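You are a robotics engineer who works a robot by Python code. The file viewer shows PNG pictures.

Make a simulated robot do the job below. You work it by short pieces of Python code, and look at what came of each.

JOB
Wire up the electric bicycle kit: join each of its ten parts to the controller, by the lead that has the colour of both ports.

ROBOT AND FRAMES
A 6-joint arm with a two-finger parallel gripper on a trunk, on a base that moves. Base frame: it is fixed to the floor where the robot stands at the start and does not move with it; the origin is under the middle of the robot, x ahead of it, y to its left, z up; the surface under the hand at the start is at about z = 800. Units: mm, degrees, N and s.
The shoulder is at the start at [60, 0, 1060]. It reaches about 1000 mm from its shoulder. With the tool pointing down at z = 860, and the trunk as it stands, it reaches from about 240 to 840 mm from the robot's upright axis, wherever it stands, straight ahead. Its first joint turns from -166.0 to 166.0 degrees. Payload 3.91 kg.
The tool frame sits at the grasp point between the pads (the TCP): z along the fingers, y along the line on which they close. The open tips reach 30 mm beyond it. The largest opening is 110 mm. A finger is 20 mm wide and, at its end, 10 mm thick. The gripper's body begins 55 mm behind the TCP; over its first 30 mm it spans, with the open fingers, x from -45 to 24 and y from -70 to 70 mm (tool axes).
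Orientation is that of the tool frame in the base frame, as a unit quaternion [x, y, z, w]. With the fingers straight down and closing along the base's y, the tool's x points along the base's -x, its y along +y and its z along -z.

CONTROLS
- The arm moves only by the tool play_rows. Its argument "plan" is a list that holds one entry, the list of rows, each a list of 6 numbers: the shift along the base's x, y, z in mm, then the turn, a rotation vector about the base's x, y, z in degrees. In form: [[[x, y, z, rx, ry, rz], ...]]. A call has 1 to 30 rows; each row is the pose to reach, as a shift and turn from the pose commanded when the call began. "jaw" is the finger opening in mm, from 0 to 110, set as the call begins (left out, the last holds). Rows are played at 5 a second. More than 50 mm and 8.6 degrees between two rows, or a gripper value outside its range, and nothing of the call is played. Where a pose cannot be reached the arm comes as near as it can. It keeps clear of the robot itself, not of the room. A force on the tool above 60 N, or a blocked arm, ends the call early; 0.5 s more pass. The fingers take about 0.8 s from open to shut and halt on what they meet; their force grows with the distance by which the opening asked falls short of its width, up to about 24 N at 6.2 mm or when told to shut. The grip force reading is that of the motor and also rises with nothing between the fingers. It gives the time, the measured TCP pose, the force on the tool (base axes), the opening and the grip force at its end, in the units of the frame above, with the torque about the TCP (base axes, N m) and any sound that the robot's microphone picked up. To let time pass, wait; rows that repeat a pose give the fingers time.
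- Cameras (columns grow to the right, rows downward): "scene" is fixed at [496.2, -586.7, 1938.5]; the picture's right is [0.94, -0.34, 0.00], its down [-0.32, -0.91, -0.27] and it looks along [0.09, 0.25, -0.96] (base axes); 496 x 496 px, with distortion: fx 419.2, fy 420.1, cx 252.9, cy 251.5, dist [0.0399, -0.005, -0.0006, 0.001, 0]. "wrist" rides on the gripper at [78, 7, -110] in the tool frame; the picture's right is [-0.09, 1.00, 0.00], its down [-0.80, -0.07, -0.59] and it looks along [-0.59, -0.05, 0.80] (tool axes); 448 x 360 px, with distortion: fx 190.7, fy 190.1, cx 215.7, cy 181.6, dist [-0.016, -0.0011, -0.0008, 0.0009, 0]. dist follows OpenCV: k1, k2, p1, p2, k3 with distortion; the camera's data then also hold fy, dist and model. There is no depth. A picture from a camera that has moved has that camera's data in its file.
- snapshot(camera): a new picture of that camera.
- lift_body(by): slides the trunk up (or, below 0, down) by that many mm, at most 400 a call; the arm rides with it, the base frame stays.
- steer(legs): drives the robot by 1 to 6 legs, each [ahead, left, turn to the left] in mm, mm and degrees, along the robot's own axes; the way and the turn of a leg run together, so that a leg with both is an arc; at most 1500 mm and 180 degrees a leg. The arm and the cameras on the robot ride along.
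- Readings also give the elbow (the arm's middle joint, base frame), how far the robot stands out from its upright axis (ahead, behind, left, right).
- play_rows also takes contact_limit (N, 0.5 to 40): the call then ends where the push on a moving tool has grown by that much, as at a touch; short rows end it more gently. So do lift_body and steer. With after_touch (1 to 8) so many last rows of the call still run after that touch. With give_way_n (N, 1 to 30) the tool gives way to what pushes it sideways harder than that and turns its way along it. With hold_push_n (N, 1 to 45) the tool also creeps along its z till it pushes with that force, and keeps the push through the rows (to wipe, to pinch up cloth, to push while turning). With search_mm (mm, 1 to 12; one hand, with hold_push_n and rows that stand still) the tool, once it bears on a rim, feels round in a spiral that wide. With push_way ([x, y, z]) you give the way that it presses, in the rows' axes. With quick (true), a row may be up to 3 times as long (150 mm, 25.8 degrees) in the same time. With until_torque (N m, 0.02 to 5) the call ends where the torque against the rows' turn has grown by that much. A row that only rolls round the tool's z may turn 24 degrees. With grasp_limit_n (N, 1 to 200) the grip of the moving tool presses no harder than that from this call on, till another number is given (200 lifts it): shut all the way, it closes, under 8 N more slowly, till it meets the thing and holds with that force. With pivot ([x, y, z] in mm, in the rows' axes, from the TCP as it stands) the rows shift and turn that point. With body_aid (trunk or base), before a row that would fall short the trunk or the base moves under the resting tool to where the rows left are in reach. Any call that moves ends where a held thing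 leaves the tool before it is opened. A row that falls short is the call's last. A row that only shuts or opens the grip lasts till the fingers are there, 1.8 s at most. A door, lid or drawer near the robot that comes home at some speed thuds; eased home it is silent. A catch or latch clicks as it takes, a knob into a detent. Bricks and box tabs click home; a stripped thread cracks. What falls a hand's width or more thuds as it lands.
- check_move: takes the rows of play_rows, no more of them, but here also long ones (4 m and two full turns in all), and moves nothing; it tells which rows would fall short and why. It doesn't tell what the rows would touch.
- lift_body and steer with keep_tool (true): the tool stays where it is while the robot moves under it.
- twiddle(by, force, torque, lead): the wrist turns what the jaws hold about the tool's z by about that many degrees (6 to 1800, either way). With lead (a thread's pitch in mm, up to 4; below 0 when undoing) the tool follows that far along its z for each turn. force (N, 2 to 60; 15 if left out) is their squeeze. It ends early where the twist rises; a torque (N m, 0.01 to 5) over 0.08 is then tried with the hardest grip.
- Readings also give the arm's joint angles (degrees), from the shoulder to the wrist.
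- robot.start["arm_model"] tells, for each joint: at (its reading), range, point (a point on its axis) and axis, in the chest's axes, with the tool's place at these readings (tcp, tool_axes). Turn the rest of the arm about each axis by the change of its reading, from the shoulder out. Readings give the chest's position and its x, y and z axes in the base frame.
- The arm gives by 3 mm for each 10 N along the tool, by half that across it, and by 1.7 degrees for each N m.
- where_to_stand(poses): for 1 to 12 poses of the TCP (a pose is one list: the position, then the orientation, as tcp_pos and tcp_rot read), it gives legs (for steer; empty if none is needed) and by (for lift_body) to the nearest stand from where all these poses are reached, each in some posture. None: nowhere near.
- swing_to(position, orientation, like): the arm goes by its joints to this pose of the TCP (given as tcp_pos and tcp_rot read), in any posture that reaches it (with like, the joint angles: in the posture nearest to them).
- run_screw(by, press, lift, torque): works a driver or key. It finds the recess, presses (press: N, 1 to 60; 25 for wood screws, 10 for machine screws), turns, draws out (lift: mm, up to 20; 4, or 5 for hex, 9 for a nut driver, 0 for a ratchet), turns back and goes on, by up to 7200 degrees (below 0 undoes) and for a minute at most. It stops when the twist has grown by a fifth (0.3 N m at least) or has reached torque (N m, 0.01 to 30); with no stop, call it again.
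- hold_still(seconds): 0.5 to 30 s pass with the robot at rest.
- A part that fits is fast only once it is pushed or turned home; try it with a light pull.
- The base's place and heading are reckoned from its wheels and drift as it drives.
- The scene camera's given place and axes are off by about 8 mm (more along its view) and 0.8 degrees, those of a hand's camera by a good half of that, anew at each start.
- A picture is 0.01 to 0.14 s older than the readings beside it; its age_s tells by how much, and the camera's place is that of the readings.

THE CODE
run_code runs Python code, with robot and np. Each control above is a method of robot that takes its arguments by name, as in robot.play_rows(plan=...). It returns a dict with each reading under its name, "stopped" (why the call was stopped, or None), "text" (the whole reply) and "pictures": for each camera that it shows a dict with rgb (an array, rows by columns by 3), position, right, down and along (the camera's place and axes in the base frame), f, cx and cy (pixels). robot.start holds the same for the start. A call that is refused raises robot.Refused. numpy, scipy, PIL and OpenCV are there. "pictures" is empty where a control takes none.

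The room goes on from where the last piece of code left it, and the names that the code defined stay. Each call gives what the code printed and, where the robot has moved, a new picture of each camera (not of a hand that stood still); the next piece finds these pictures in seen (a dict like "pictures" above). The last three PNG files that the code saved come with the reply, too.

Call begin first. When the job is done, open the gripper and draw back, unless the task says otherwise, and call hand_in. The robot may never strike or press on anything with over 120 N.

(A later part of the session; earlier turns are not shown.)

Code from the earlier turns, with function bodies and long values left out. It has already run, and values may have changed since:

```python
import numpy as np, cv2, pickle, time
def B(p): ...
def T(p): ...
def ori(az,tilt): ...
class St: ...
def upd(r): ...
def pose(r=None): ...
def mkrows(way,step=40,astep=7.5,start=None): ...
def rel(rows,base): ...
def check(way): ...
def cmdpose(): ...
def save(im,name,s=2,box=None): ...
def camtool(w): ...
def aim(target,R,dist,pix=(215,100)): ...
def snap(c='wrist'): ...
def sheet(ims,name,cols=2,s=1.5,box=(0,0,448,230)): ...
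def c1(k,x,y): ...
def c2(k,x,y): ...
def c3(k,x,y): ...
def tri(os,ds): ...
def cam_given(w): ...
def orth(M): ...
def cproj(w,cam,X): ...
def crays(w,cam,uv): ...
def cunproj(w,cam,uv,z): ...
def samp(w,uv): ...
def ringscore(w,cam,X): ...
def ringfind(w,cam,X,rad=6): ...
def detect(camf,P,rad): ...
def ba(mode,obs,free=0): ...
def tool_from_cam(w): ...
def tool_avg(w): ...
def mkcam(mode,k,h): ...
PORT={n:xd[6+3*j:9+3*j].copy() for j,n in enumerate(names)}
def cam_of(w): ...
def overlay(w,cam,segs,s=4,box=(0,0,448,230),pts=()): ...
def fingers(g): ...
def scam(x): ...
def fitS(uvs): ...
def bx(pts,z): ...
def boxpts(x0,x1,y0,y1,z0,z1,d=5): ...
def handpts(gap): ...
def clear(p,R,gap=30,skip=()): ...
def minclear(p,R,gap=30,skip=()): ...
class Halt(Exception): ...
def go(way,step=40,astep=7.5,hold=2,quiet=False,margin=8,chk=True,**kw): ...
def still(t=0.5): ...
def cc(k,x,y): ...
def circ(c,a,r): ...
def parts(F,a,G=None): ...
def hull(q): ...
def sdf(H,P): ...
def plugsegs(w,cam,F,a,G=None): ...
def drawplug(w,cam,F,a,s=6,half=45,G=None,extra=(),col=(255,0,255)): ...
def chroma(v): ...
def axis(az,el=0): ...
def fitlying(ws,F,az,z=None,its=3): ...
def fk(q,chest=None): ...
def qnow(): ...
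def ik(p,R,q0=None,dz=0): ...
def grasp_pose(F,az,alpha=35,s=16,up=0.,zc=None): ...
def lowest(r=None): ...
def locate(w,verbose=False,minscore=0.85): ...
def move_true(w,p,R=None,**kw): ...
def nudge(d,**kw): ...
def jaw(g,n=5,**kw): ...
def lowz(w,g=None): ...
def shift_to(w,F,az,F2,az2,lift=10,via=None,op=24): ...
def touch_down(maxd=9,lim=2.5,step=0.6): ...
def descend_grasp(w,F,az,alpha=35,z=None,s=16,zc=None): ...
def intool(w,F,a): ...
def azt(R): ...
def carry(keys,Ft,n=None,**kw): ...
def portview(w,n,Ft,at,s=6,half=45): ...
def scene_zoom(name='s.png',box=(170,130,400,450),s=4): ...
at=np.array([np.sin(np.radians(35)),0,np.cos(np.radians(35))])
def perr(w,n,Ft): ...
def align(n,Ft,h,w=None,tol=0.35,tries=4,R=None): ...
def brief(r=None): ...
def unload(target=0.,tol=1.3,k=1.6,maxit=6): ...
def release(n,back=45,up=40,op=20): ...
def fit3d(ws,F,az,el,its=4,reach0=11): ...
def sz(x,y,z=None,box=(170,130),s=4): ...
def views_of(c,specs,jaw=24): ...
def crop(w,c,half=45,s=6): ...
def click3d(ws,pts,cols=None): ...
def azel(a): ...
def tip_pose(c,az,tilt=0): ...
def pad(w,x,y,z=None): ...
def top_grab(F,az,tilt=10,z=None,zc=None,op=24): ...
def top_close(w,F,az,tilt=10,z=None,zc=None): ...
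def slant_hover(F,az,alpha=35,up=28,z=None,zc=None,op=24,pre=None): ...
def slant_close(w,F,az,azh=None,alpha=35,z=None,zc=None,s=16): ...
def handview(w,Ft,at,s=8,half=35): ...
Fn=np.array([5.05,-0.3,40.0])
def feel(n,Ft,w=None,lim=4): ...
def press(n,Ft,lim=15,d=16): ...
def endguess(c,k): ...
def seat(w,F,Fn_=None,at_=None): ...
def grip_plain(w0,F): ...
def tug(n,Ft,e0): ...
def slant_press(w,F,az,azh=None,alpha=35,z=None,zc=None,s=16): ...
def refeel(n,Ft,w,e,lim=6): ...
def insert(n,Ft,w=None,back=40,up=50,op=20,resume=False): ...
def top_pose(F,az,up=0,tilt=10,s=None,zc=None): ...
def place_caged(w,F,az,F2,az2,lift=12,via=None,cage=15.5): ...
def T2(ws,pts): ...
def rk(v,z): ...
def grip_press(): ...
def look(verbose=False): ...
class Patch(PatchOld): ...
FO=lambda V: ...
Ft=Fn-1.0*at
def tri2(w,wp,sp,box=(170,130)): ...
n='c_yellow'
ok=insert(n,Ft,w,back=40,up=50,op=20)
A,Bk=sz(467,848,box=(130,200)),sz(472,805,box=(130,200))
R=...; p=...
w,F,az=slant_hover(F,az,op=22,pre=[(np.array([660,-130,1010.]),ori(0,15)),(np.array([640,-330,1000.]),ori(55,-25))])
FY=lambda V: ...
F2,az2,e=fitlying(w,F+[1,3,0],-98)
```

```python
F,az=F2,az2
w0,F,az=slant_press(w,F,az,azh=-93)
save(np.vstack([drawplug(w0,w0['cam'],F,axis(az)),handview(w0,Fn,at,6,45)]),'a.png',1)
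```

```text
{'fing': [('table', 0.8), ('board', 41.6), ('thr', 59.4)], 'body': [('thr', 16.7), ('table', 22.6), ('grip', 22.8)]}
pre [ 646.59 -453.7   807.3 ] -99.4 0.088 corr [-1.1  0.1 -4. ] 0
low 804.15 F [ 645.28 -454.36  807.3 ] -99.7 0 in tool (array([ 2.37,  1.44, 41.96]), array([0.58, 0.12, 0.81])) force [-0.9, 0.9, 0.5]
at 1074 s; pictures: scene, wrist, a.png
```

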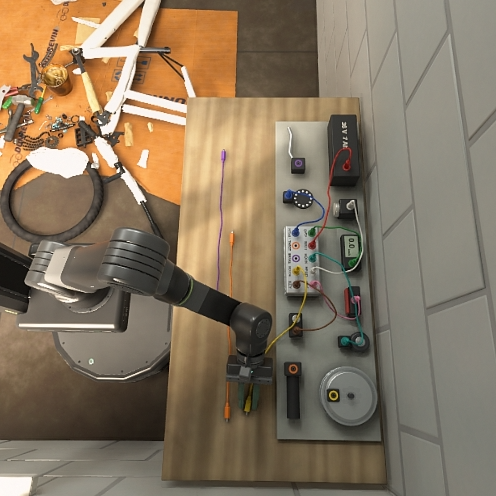

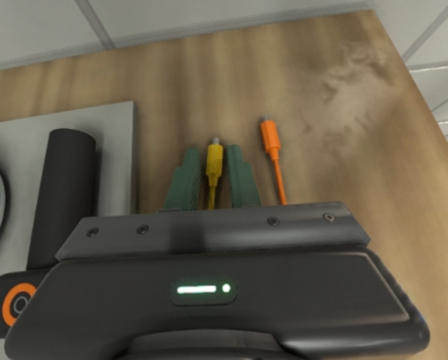

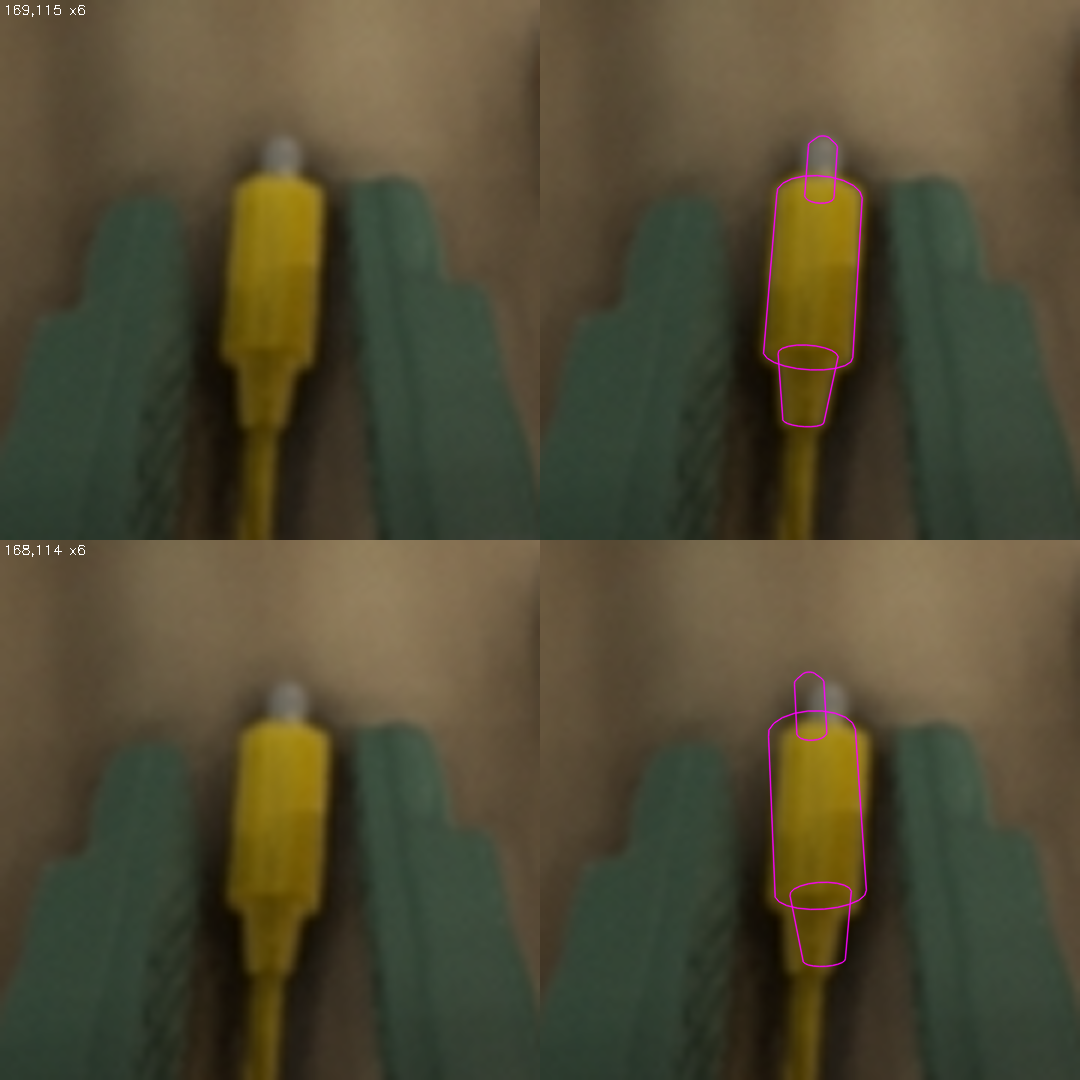

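```python
nudge([0,-0.5,-1.2],margin=None,quiet=True)
w1,w2=grip_press()
save(np.vstack([handview(w1,Fn,at,6,35),handview(w2,Fn,at,6,35)]),'a.png',1); brief()
```

```text
light gap 12.1 hit True 800.3
t 1081.9 p [ 647.6 -419.8  825.2] az,tilt [ 87. -55.] F [-1.1 -1.3  3.5] gap 11.4 J [ 13.  50.  97. -77.  56. -40.]  
low 799.7 0
t 1083.2 p [ 646.9 -420.1  849.7] az,tilt [ 87. -55.] F [ 0.1 -0.1 -0.5] gap 11.4 J [ 13.  47.  97. -75.  56. -44.]
at 1083 s; pictures: scene, wrist, a.png
```

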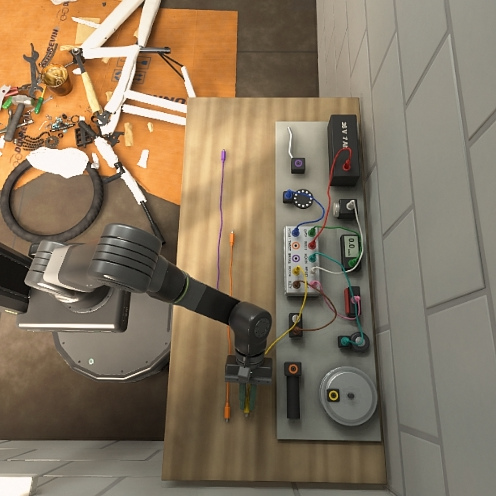

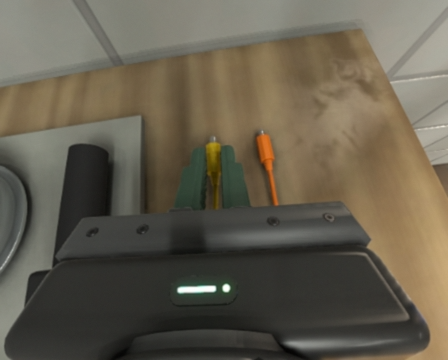

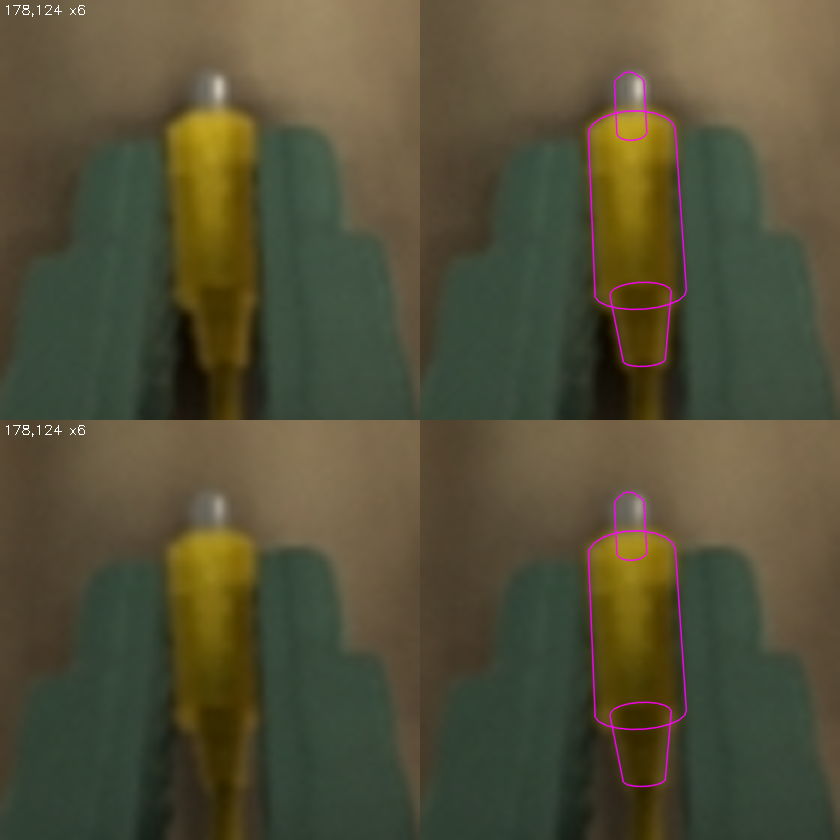

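```python
Ft=Fn.copy(); n='p_yellow'
carry([((655,-430,920),87,-40),((710,-370,1020),45,0),((820,-370,1020),5,30),((855,-411,940),-5,35),(PORT[n]+[0,0,22],-5,35)],Ft,step=18,margin=4)
w=look(True); save(portview(w,n,Ft,at),'a.png',1); scene_zoom('s.png',box=(130,200,400,496),s=3)
```

```text
t 1091.2 p [ 838.  -410.7  922.4] az,tilt [-5. 35.] F [-0.1 -0.3 -0.6] gap 11.4 J [ 21.  47.  58.  14.  41. -24.]  
rings ['p_yellow'] (array([-0.02,  0.39, -0.09,  0.02,  0.01,  0.03]), np.float64(0.01))
at 1091 s; pictures: scene, wrist, a.png, s.png
```

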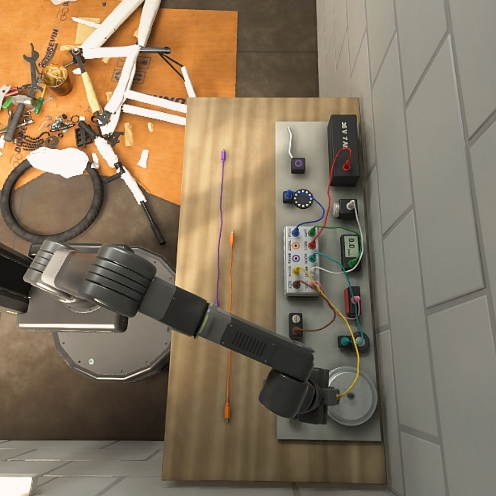

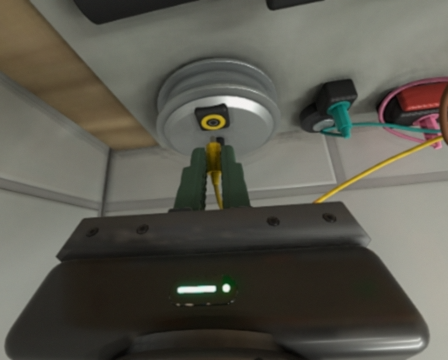

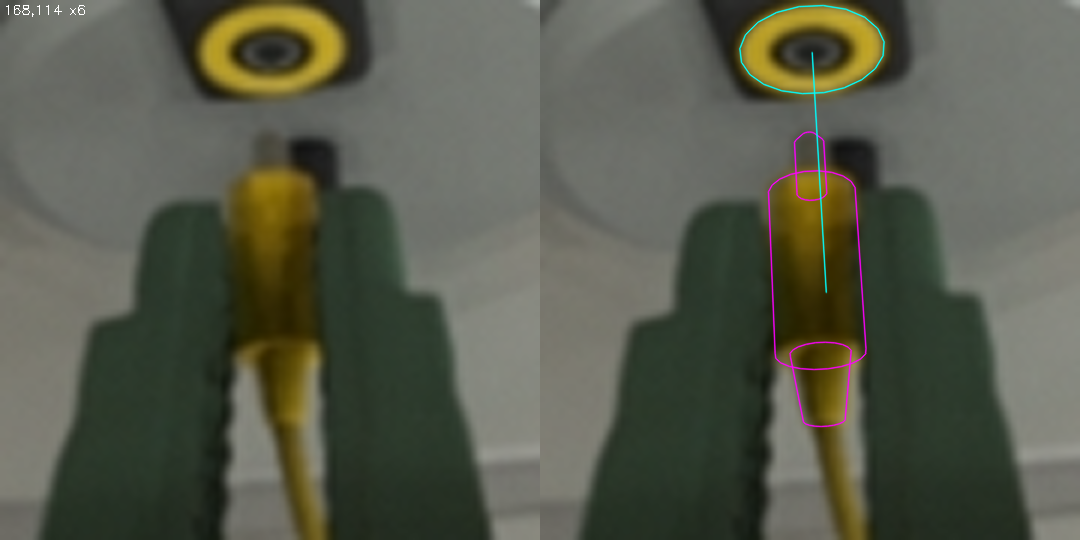

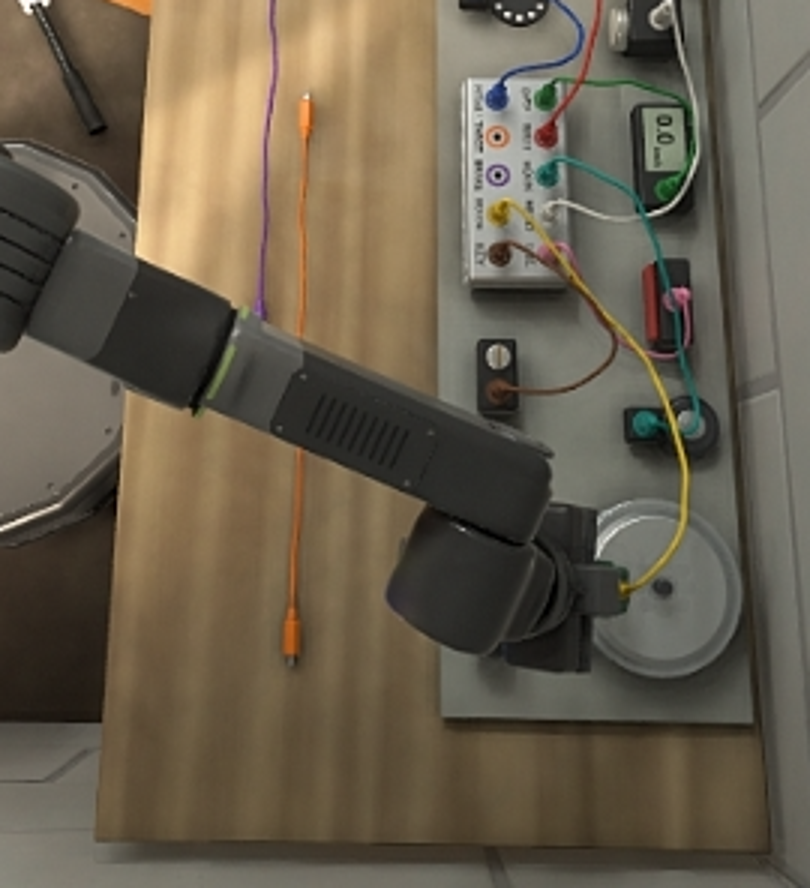

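```python
ok=insert(n,Ft,w,back=40,up=50,op=20); print(ok)
scene_zoom('s.png',box=(130,200,400,496),s=3)
```

```text
aligned [ 0.17 -0.02 12.22] 0 rings
t 1096.2 p [ 837.3 -409.5  903.9] az,tilt [-5. 35.] F [-0.8 -0.3  0.5] gap 11.4 J [ 21.  48.  59.  14.  40. -24.] STOP 
felt [ 0.7 -0.3  5.8] 0
t 1099.9 p [ 836.1 -409.9  897.9] az,tilt [-5. 36.] F [-3.4 -0.8 12.6] gap 11.4 J [ 21.  49.  60.  15.  38. -25.]  snap
pressed [ 0.36 -0.4  -1.33] 0 snap
pull stop True F [ 0.4  0.3 -1. ] rose by 0.13 
t 1108.5 p [ 814.8 -406.9  979.5] az,tilt [-5. 35.] F [ 0.  -0.6 -0.1] gap 20.1 J [ 21.  42.  59.  13.  47. -23.]  
p_yellow OK
True
at 1109 s; pictures: scene, wrist, a.png, s.png
```

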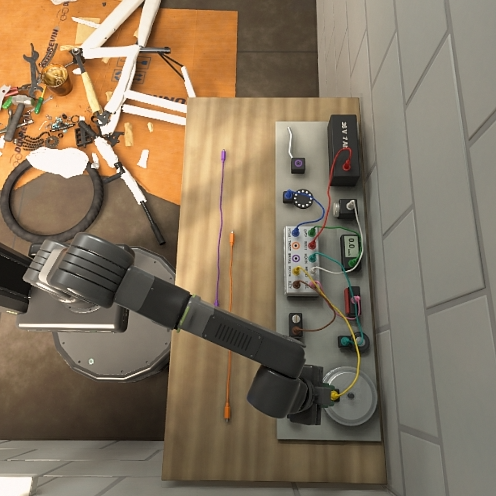

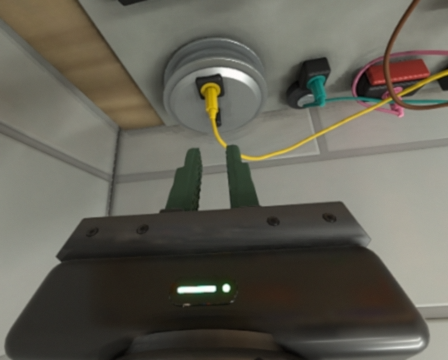

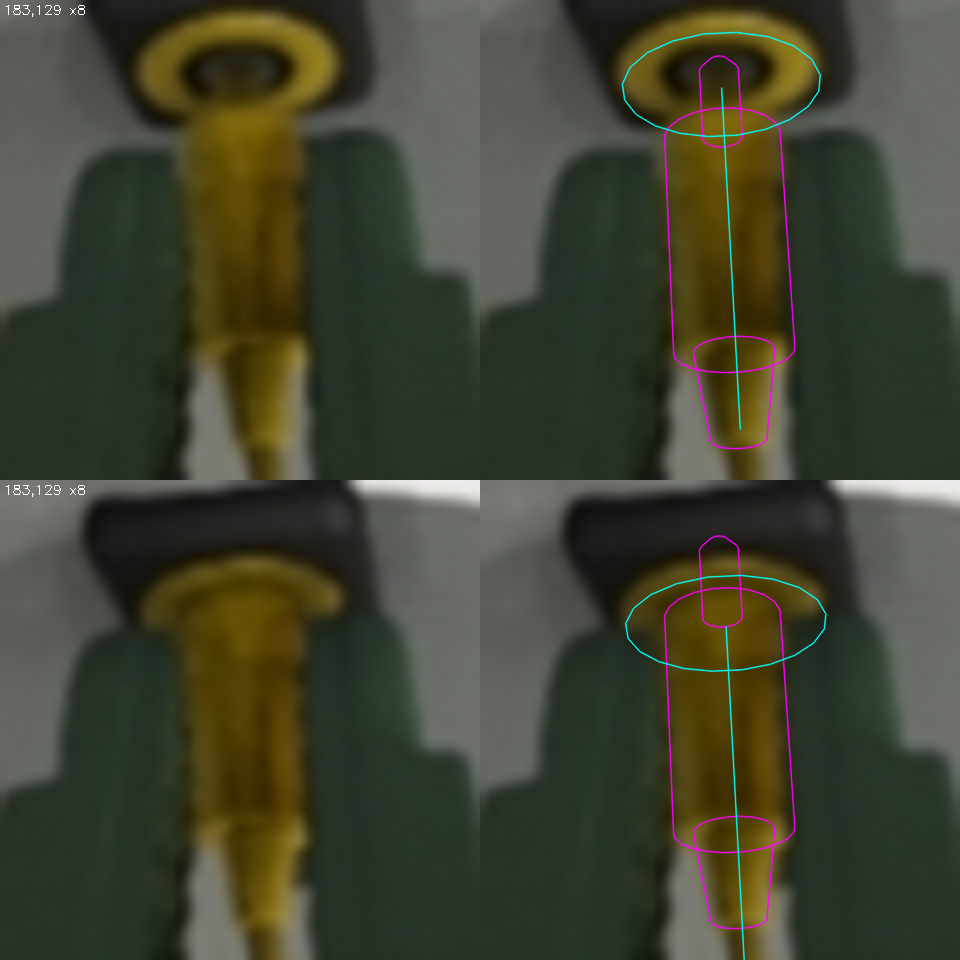

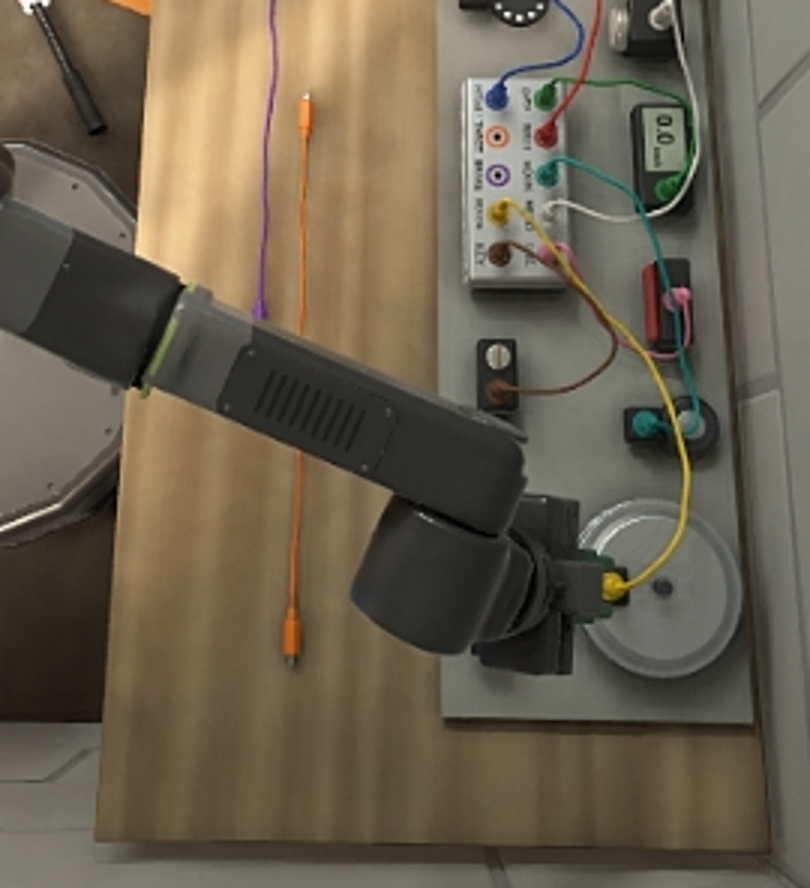

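```python
FO=lambda V:((V[:,0]-V[:,1])/np.maximum(V[:,0],90)-0.24)/0.22
FEAT=FO
A,Bk=sz(291.5,656,box=(130,200),s=3),sz(292,617,box=(130,200),s=3); az=azel(A-Bk)[0]; F=A; print(A,Bk,az)
p,R=grasp_pose(F,az); print(clear(p,R,22),ik(p,R))
for a in (-20,-10,0,15,30):
    R=ori(a,35); p=PORT['p_orange']-R@Fn
    print(a,clear(p,R,20), ik(p,R)[0].round(0))
w,F,az=slant_hover(F,az,op=22,pre=[(np.array([720,-410,1030.]),ori(10,20)),(np.array([620,-420,1000.]),ori(60,-25))])
```

```text
[ 597.02 -473.03  807.3 ] [ 596.36 -442.79  807.3 ] -88.74923227363851
{'fing': [('table', 0.8), ('board', 96.1), ('thr', 119.0)], 'body': [('table', 22.6), ('board', 61.3), ('thr', 75.5)]} (array([ 18.97,  45.45, 107.75, -89.79,  50.19, -33.3 ]), np.float64(2.3517880337248743e-13))
-20 {'fing': [('thr', 5.2), ('grip', 10.3), ('board', 46.2)], 'body': [('plug_p_brown', 53.1), ('key', 71.3), ('thr', 77.8)]} [ 14.  37.  88. -10.  20.  14.]
-10 {'fing': [('thr', 5.2), ('grip', 10.2), ('board', 46.2)], 'body': [('plug_p_brown', 62.3), ('thr', 78.9), ('key', 83.1)]} [ 17.  37.  84.   9.  24. -14.]
0 {'fing': [('thr', 5.2), ('grip', 10.2), ('board', 46.2)], 'body': [('plug_p_brown', 71.0), ('thr', 80.3), ('grip', 87.3)]} [ 20.  38.  81.  23.  30. -36.]
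15 {'fing': [('thr', 5.2), ('grip', 10.2), ('board', 46.2)], 'body': [('grip', 76.7), ('thr', 78.4), ('plug_p_brown', 83.7)]} [ 24.  40.  75.  33.  41. -59.]
30 {'fing': [('thr', 5.2), ('grip', 10.2), ('board', 46.2)], 'body': [('grip', 69.9), ('thr', 77.3), ('plug_p_yellow', 90.6)]} [ 27.  42.  69.  37.  53. -75.]
hover [ 597.03 -470.75  807.3 ] -89.8 0.087 0 {'fing': [('table', 0.8), ('board', 95.4), ('thr', 117.2)], 'body': [('table', 22.6), ('board', 59.9), ('thr', 73.7)]}
t 1112.8 p [ 594.8 -438.4  856.5] az,tilt [ 91. -55.] F [-0.4  0.7  0.1] gap 22.4 J [ 19.  42. 107. -86.  50. -39.]
at 1113 s; pictures: scene, wrist, a.png
```

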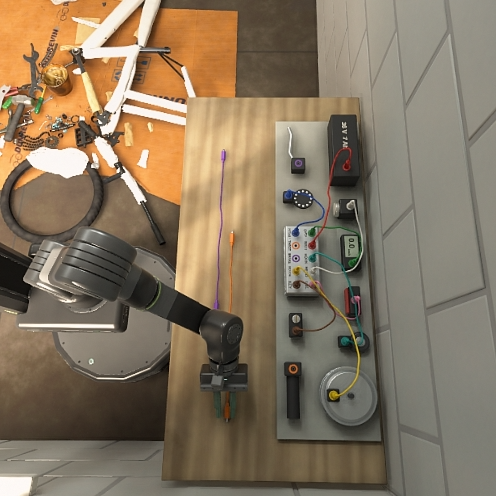

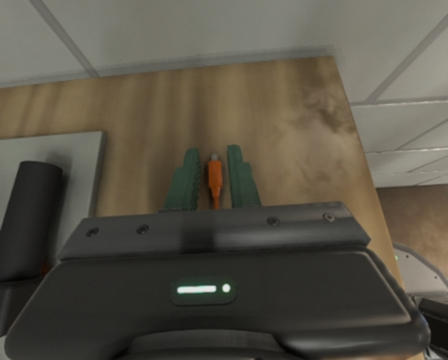

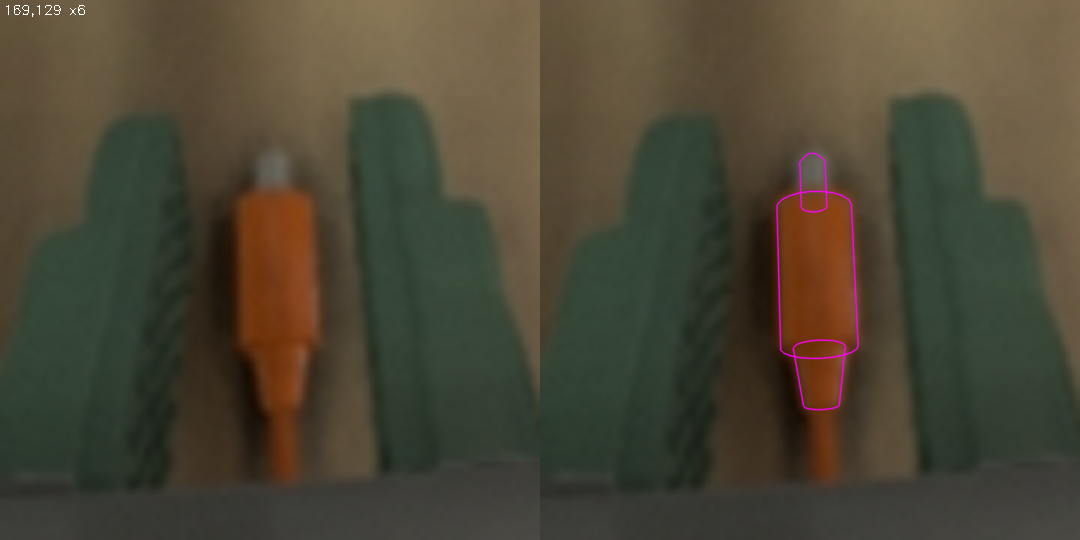

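```python
w0,F,az=slant_press(w,F,az)
ft,aa=intool(w0,F,axis(az))
if abs(ft[1])<2 and abs(ft[2]-41.5)<2.5 and lowz(w0)<805:
    w1,w2=grip_press()
    save(np.vstack([handview(w0,Fn,at,6,35),handview(w1,Fn,at,6,35),handview(w2,Fn,at,6,35)]),'a.png',1); brief()
else: save(handview(w0,Fn,at,6,35),'a.png',1)
```

```text
{'fing': [('table', 0.8), ('board', 94.4), ('thr', 116.2)], 'body': [('table', 22.6), ('board', 59.9), ('thr', 73.7)]}
pre [ 596.57 -469.84  807.3 ] -89.3 0.09 corr [ 0.1  0.2 -4.4] 0
low 805.2 F [ 595.89 -470.54  807.3 ] -89.1 0 in tool (array([ 0.87, -1.15, 41.82]), array([ 0.58, -0.  ,  0.82])) force [1.4, 0.2, -0.7]
at 1115 s; pictures: scene, wrist, a.png
```

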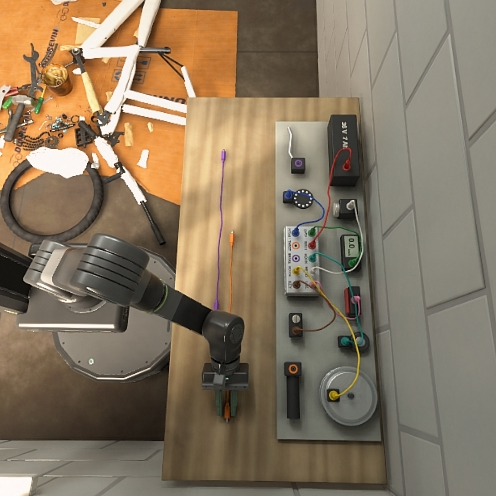

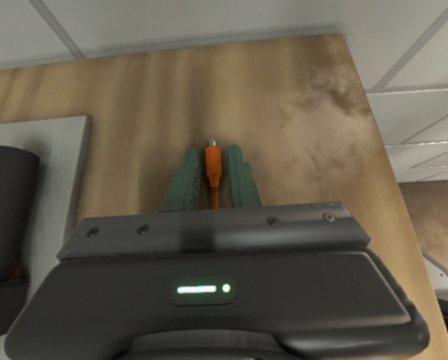

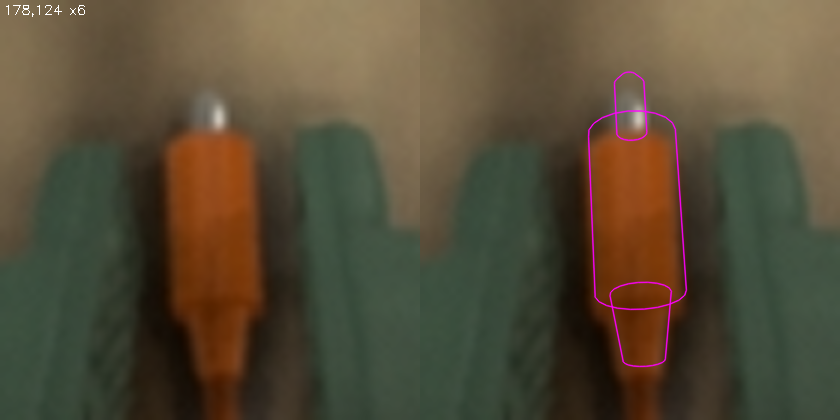

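```python
nudge([0.4,0,-2.2],margin=None,quiet=True); w0=look(); print(lowz(w0))
w1,w2=grip_press()
save(np.vstack([handview(w1,Fn,at,6,35),handview(w2,Fn,at,6,35)]),'a.png',1); brief()
```

```text
803.3667133924456
light gap 12.2 hit True 800.5
t 1122.8 p [ 596.7 -436.9  825.7] az,tilt [ 91. -55.] F [1.5 0.8 2.5] gap 11.4 J [ 19.  46. 108. -89.  51. -33.]  
low 800.5 0
t 1124.1 p [ 596.1 -435.6  849.1] az,tilt [ 91. -55.] F [-0.4  0.3 -0.4] gap 11.4 J [ 18.  43. 107. -86.  51. -38.]
at 1124 s; pictures: scene, wrist, a.png
```

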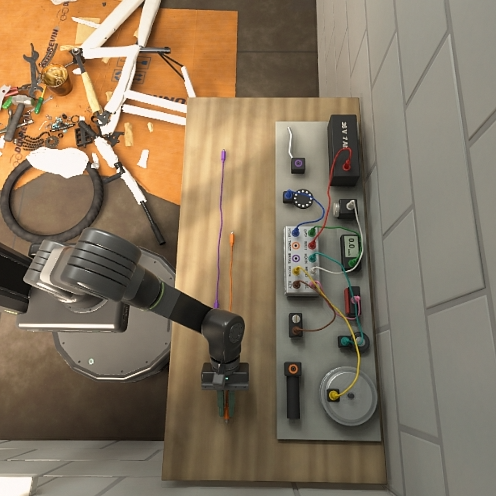

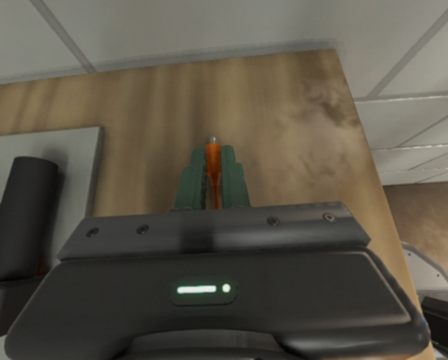

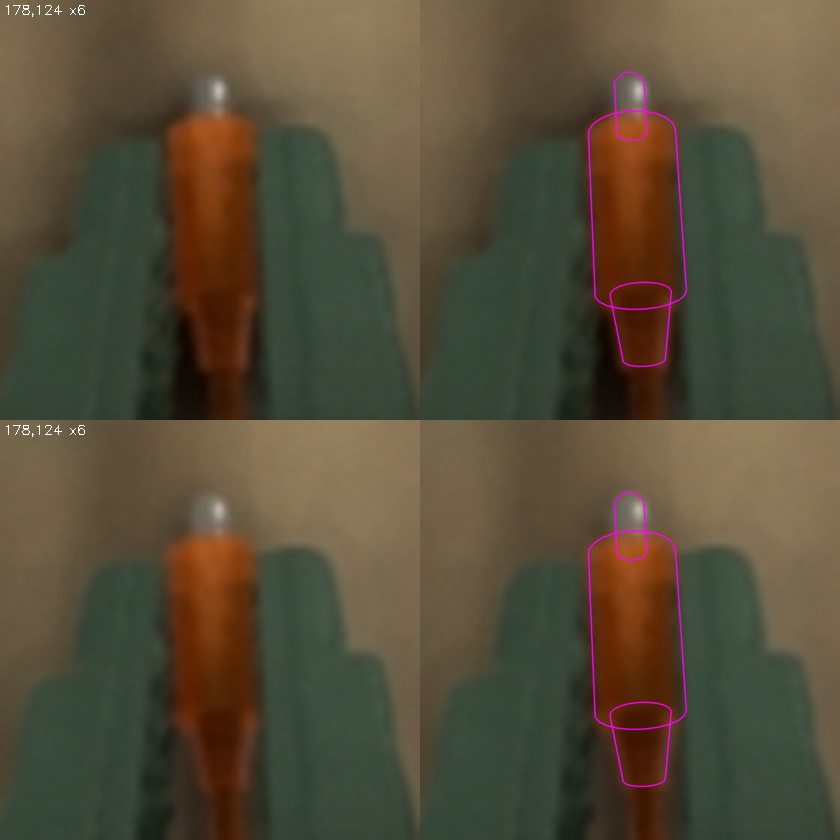

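```python
Ft=Fn-0.5*at; n='p_orange'
carry([((610,-440,865),88,-45),((660,-385,905),60,-5),((730,-355,905),28,30),(PORT[n]+[0,0,40],22,35),(PORT[n]+[0,0,22],22,35)],Ft,step=15,margin=4)
w=look(True); save(portview(w,n,Ft,at),'a.png',1); scene_zoom('s.png',box=(130,200,400,496),s=3)
```

```text
t 1130.0 p [ 741.  -360.5  911.3] az,tilt [22. 35.] F [ 0.1 -0.6  0. ] gap 11.4 J [ 26.  39.  72.  34.  49. -66.]  
rings ['p_orange'] (array([-0.33, -0.  , -0.5 , -0.01,  0.05,  0.01]), np.float64(0.02))
at 1130 s; pictures: scene, wrist, a.png, s.png
```

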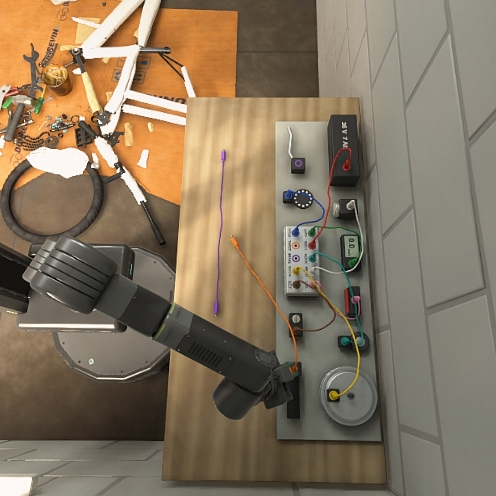

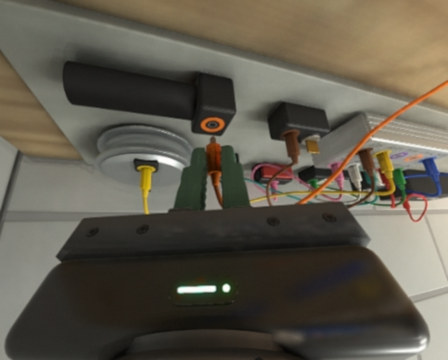

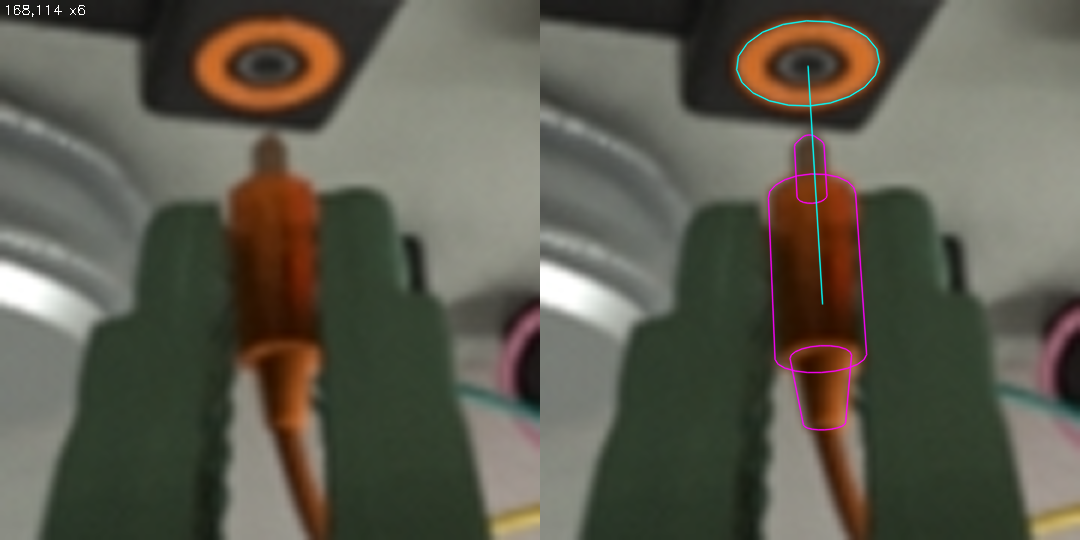

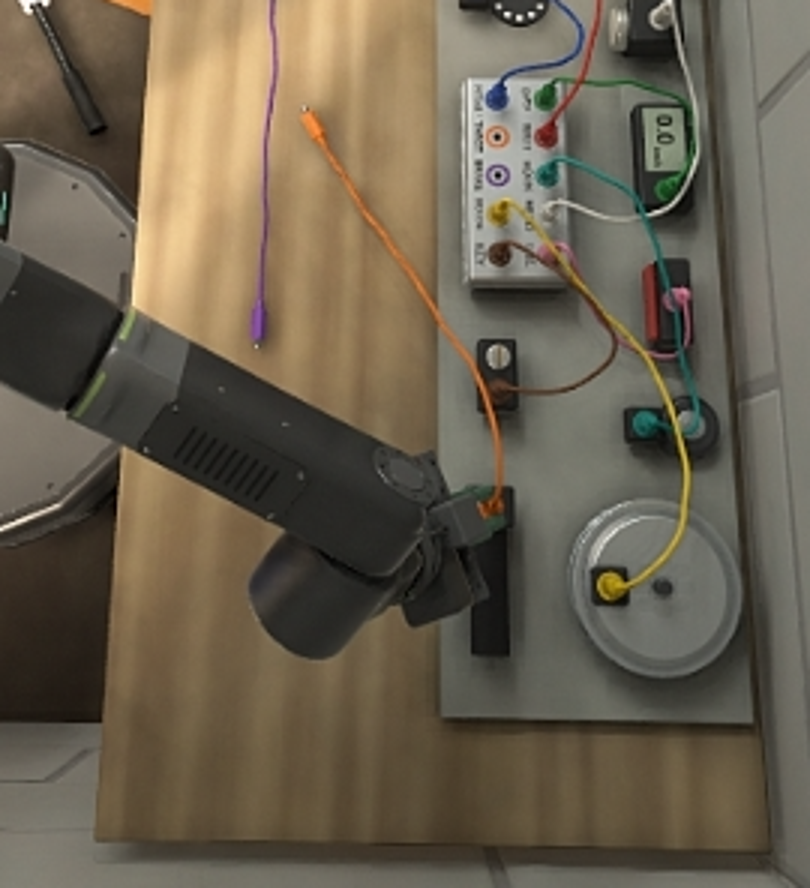

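```python
ok=insert(n,Ft,w,back=40,up=50,op=20); print(ok)
scene_zoom('s.png',box=(130,200,400,496),s=4)
```

```text
aligned [-0.2   0.41 12.07] 0 rings
t 1136.9 p [ 741.7 -358.7  894.6] az,tilt [22. 35.] F [ 0.9 -0.7  0.2] gap 11.4 J [ 25.  40.  72.  35.  48. -67.] STOP 
felt [-0.42  0.57  6.71] 0
t 1140.9 p [ 742.3 -359.3  887.2] az,tilt [22. 36.] F [-2.1 -0.   3.2] gap 11.4 J [ 26.  41.  73.  36.  47. -68.] STOP snap
pressed [ 0.09 -0.32 -0.25] 0 snap
pull stop True F [-0.1  1.5 -0.9] rose by 0.51 
t 1147.1 p [ 723.1 -366.4  970.5] az,tilt [22. 35.] F [ 0.1  0.4 -0.5] gap 20.1 J [ 27.  34.  70.  32.  56. -62.]  
p_orange OK
True
at 1147 s; pictures: scene, wrist, a.png, s.png
```

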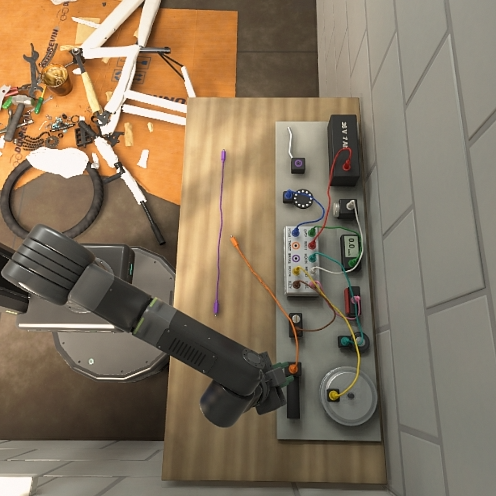

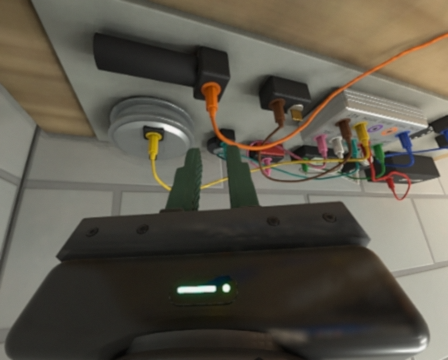

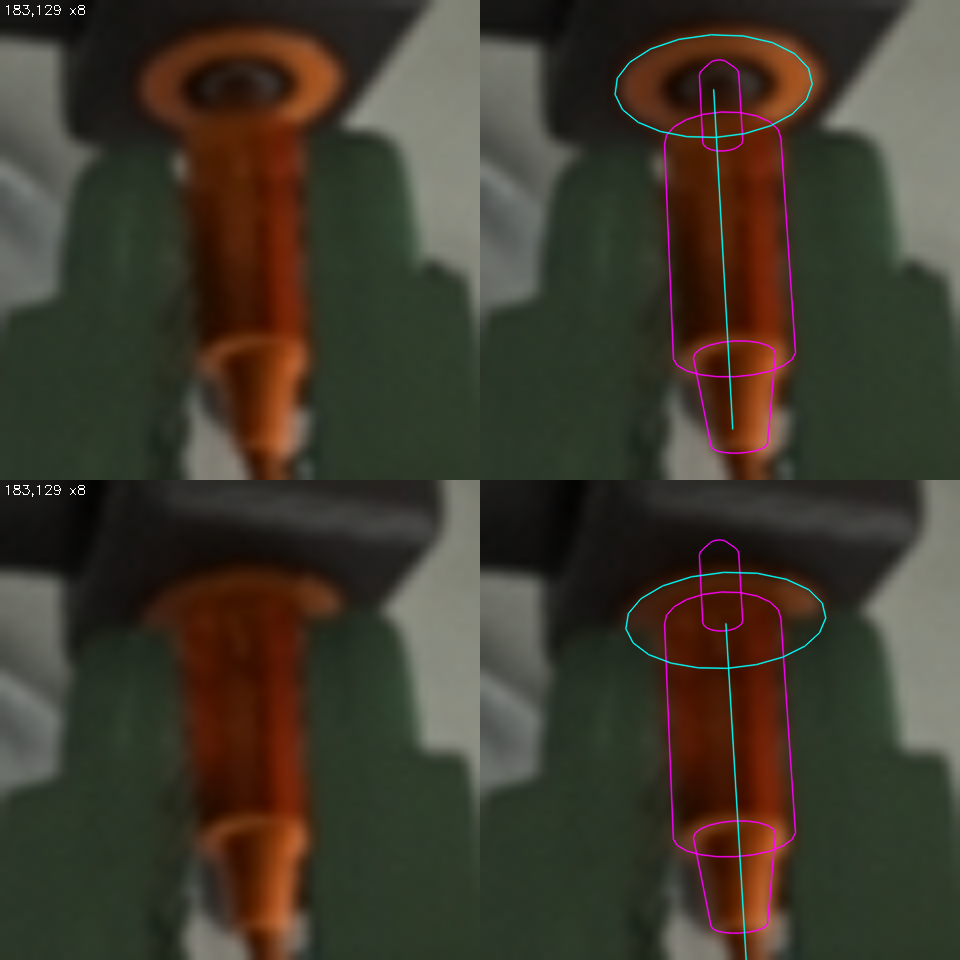

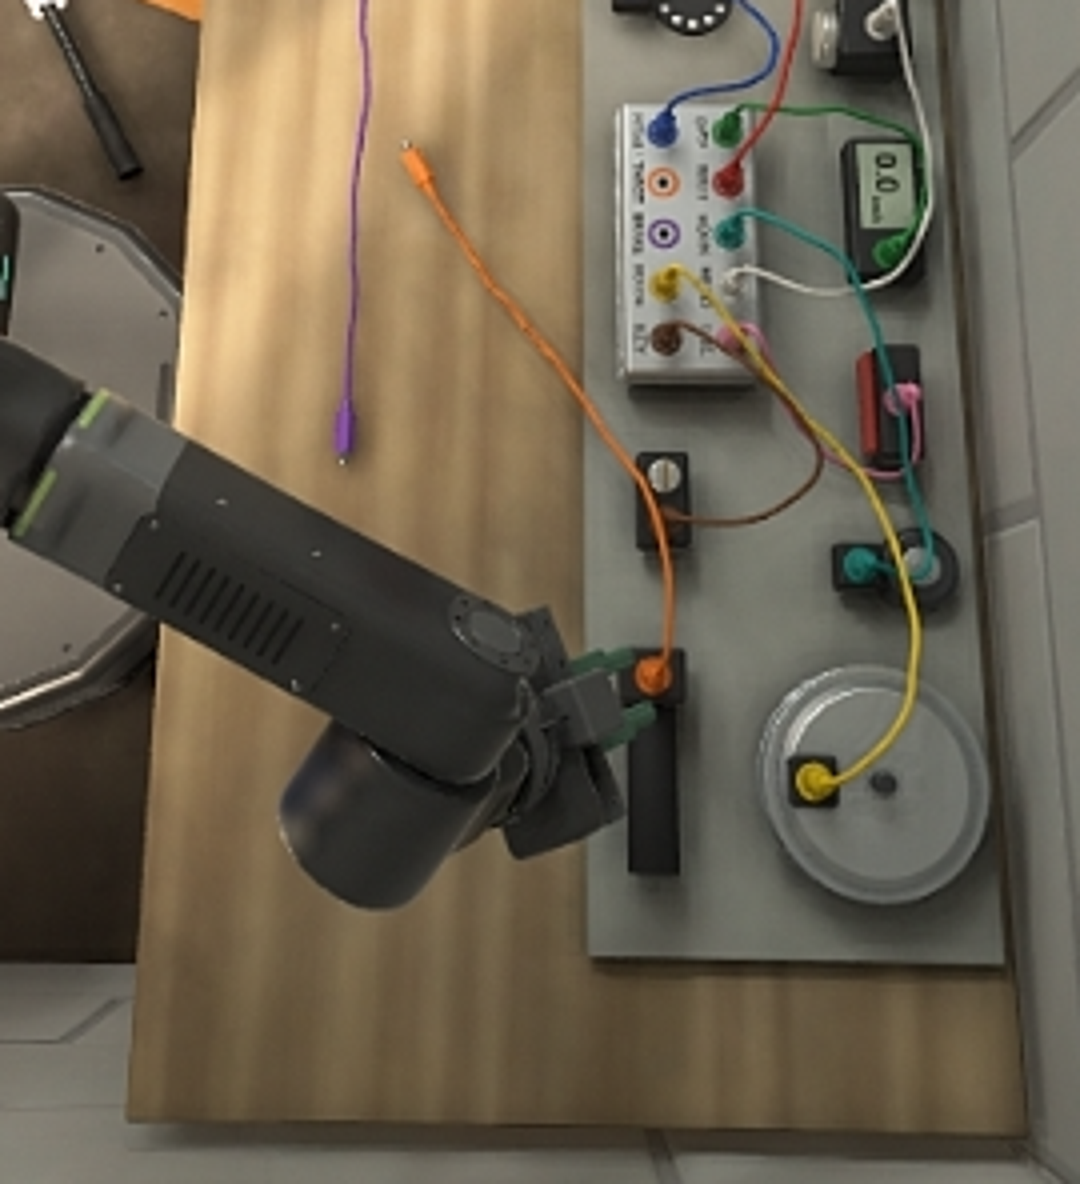

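```python
A,Bk=sz(408,151,box=(130,200)),sz(425,183,box=(130,200)); az=azel(A-Bk)[0]; F=A; print(A,Bk,az)
for a in (az,110,105,100,95):
    p,R=grasp_pose(F,a); print(round(a),clear(p,R,22),ik(p,R,np.array([9,38,105,63,67,41.]))[0].round(0))
```

```text
[593.87   4.35 807.3 ] [606.65 -19.32 807.3 ] 118.36519293880167
118 {'fing': [('table', 0.8), ('board', 71.0), ('ctrl', 81.0)], 'body': [('table', 22.6), ('ctrl', 25.8), ('plug_c_brown', 33.3)]} [ 0. 49. 78. 46. 88. 44.]
110 {'fing': [('table', 0.8), ('board', 79.2), ('ctrl', 90.4)], 'body': [('table', 22.6), ('ctrl', 37.5), ('board', 39.0)]} [ 2. 47. 82. 50. 83. 46.]
105 {'fing': [('table', 0.8), ('board', 84.3), ('ctrl', 96.5)], 'body': [('table', 22.6), ('board', 43.3), ('ctrl', 46.0)]} [ 3. 46. 85. 52. 80. 47.]
100 {'fing': [('table', 0.8), ('board', 89.3), ('ctrl', 103.1)], 'body': [('table', 22.6), ('board', 48.5), ('ctrl', 55.3)]} [ 4. 45. 88. 55. 76. 48.]
95 {'fing': [('table', 0.8), ('board', 93.6), ('ctrl', 109.9)], 'body': [('table', 22.6), ('board', 54.4), ('ctrl', 65.2)]} [ 5. 43. 90. 57. 73. 48.]
at 1147 s; pictures: none, as the robot has not moved
```

```python
w,F,az=slant_hover(F,az,op=22,pre=[(np.array([650,-350,1030.]),ori(5,15)),(np.array([610,-100,1010.]),ori(-45,-25))])
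```

```text
hover [595.99   1.38 807.3 ] 118.5 0.123 0 {'fing': [('table', 0.8), ('board', 69.1), ('ctrl', 78.8)], 'body': [('table', 22.6), ('ctrl', 23.9), ('plug_c_brown', 31.8)]}
t 1151.4 p [608.4 -27.3 854.7] az,tilt [-62. -55.] F [-0.4  0.8  0.5] gap 22.4 J [ 0. 46. 78. 46. 90. 46.]
at 1151 s; pictures: scene, wrist, a.png
```

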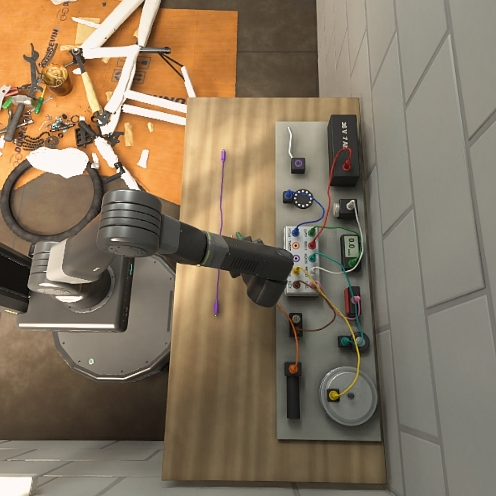

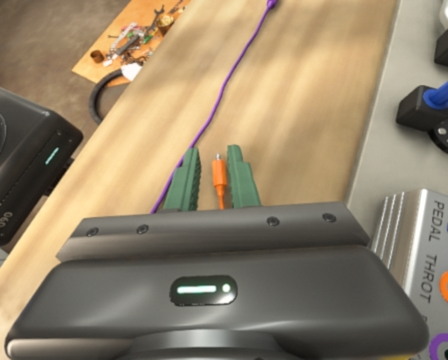

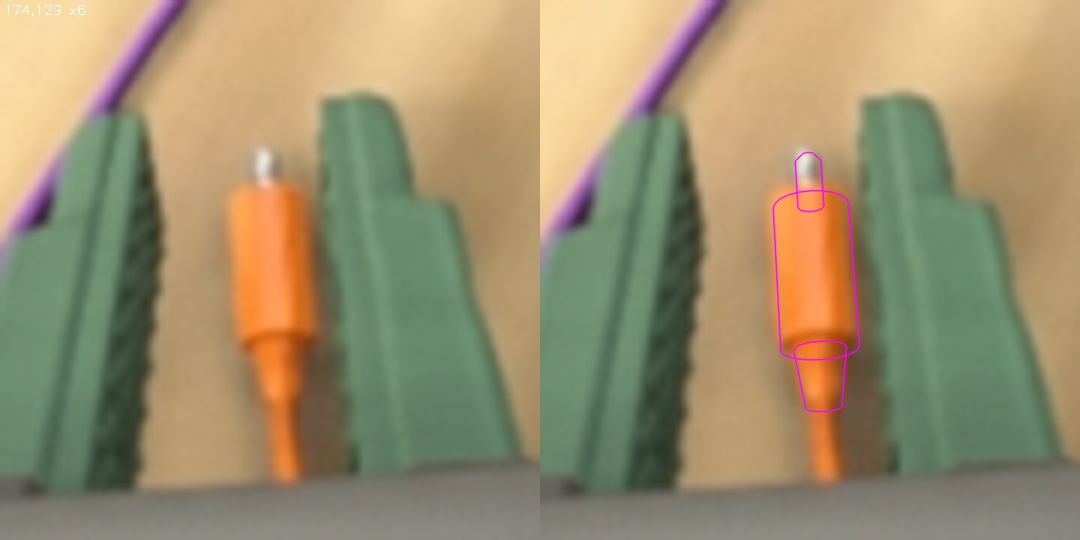

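```python
w0,F,az=slant_press(w,F,az,azh=112)
save(np.vstack([drawplug(w0,w0['cam'],F,axis(az)),handview(w0,Fn,at,6,45)]),'a.png',1)
```

```text
{'fing': [('table', 0.8), ('board', 72.8), ('ctrl', 83.1)], 'body': [('table', 22.6), ('ctrl', 30.8), ('board', 34.9)]}
pre [595.37   3.41 807.3 ] 118.8 0.097 corr [-1.2 -0.7 -6.4] 0
low 802.24 F [595.08   2.46 807.3 ] 118.8 0 in tool (array([ 3.39, -2.62, 40.51]), array([ 0.57, -0.12,  0.82])) force [-0.7, 0.6, -0.6]
at 1154 s; pictures: scene, wrist, a.png
```

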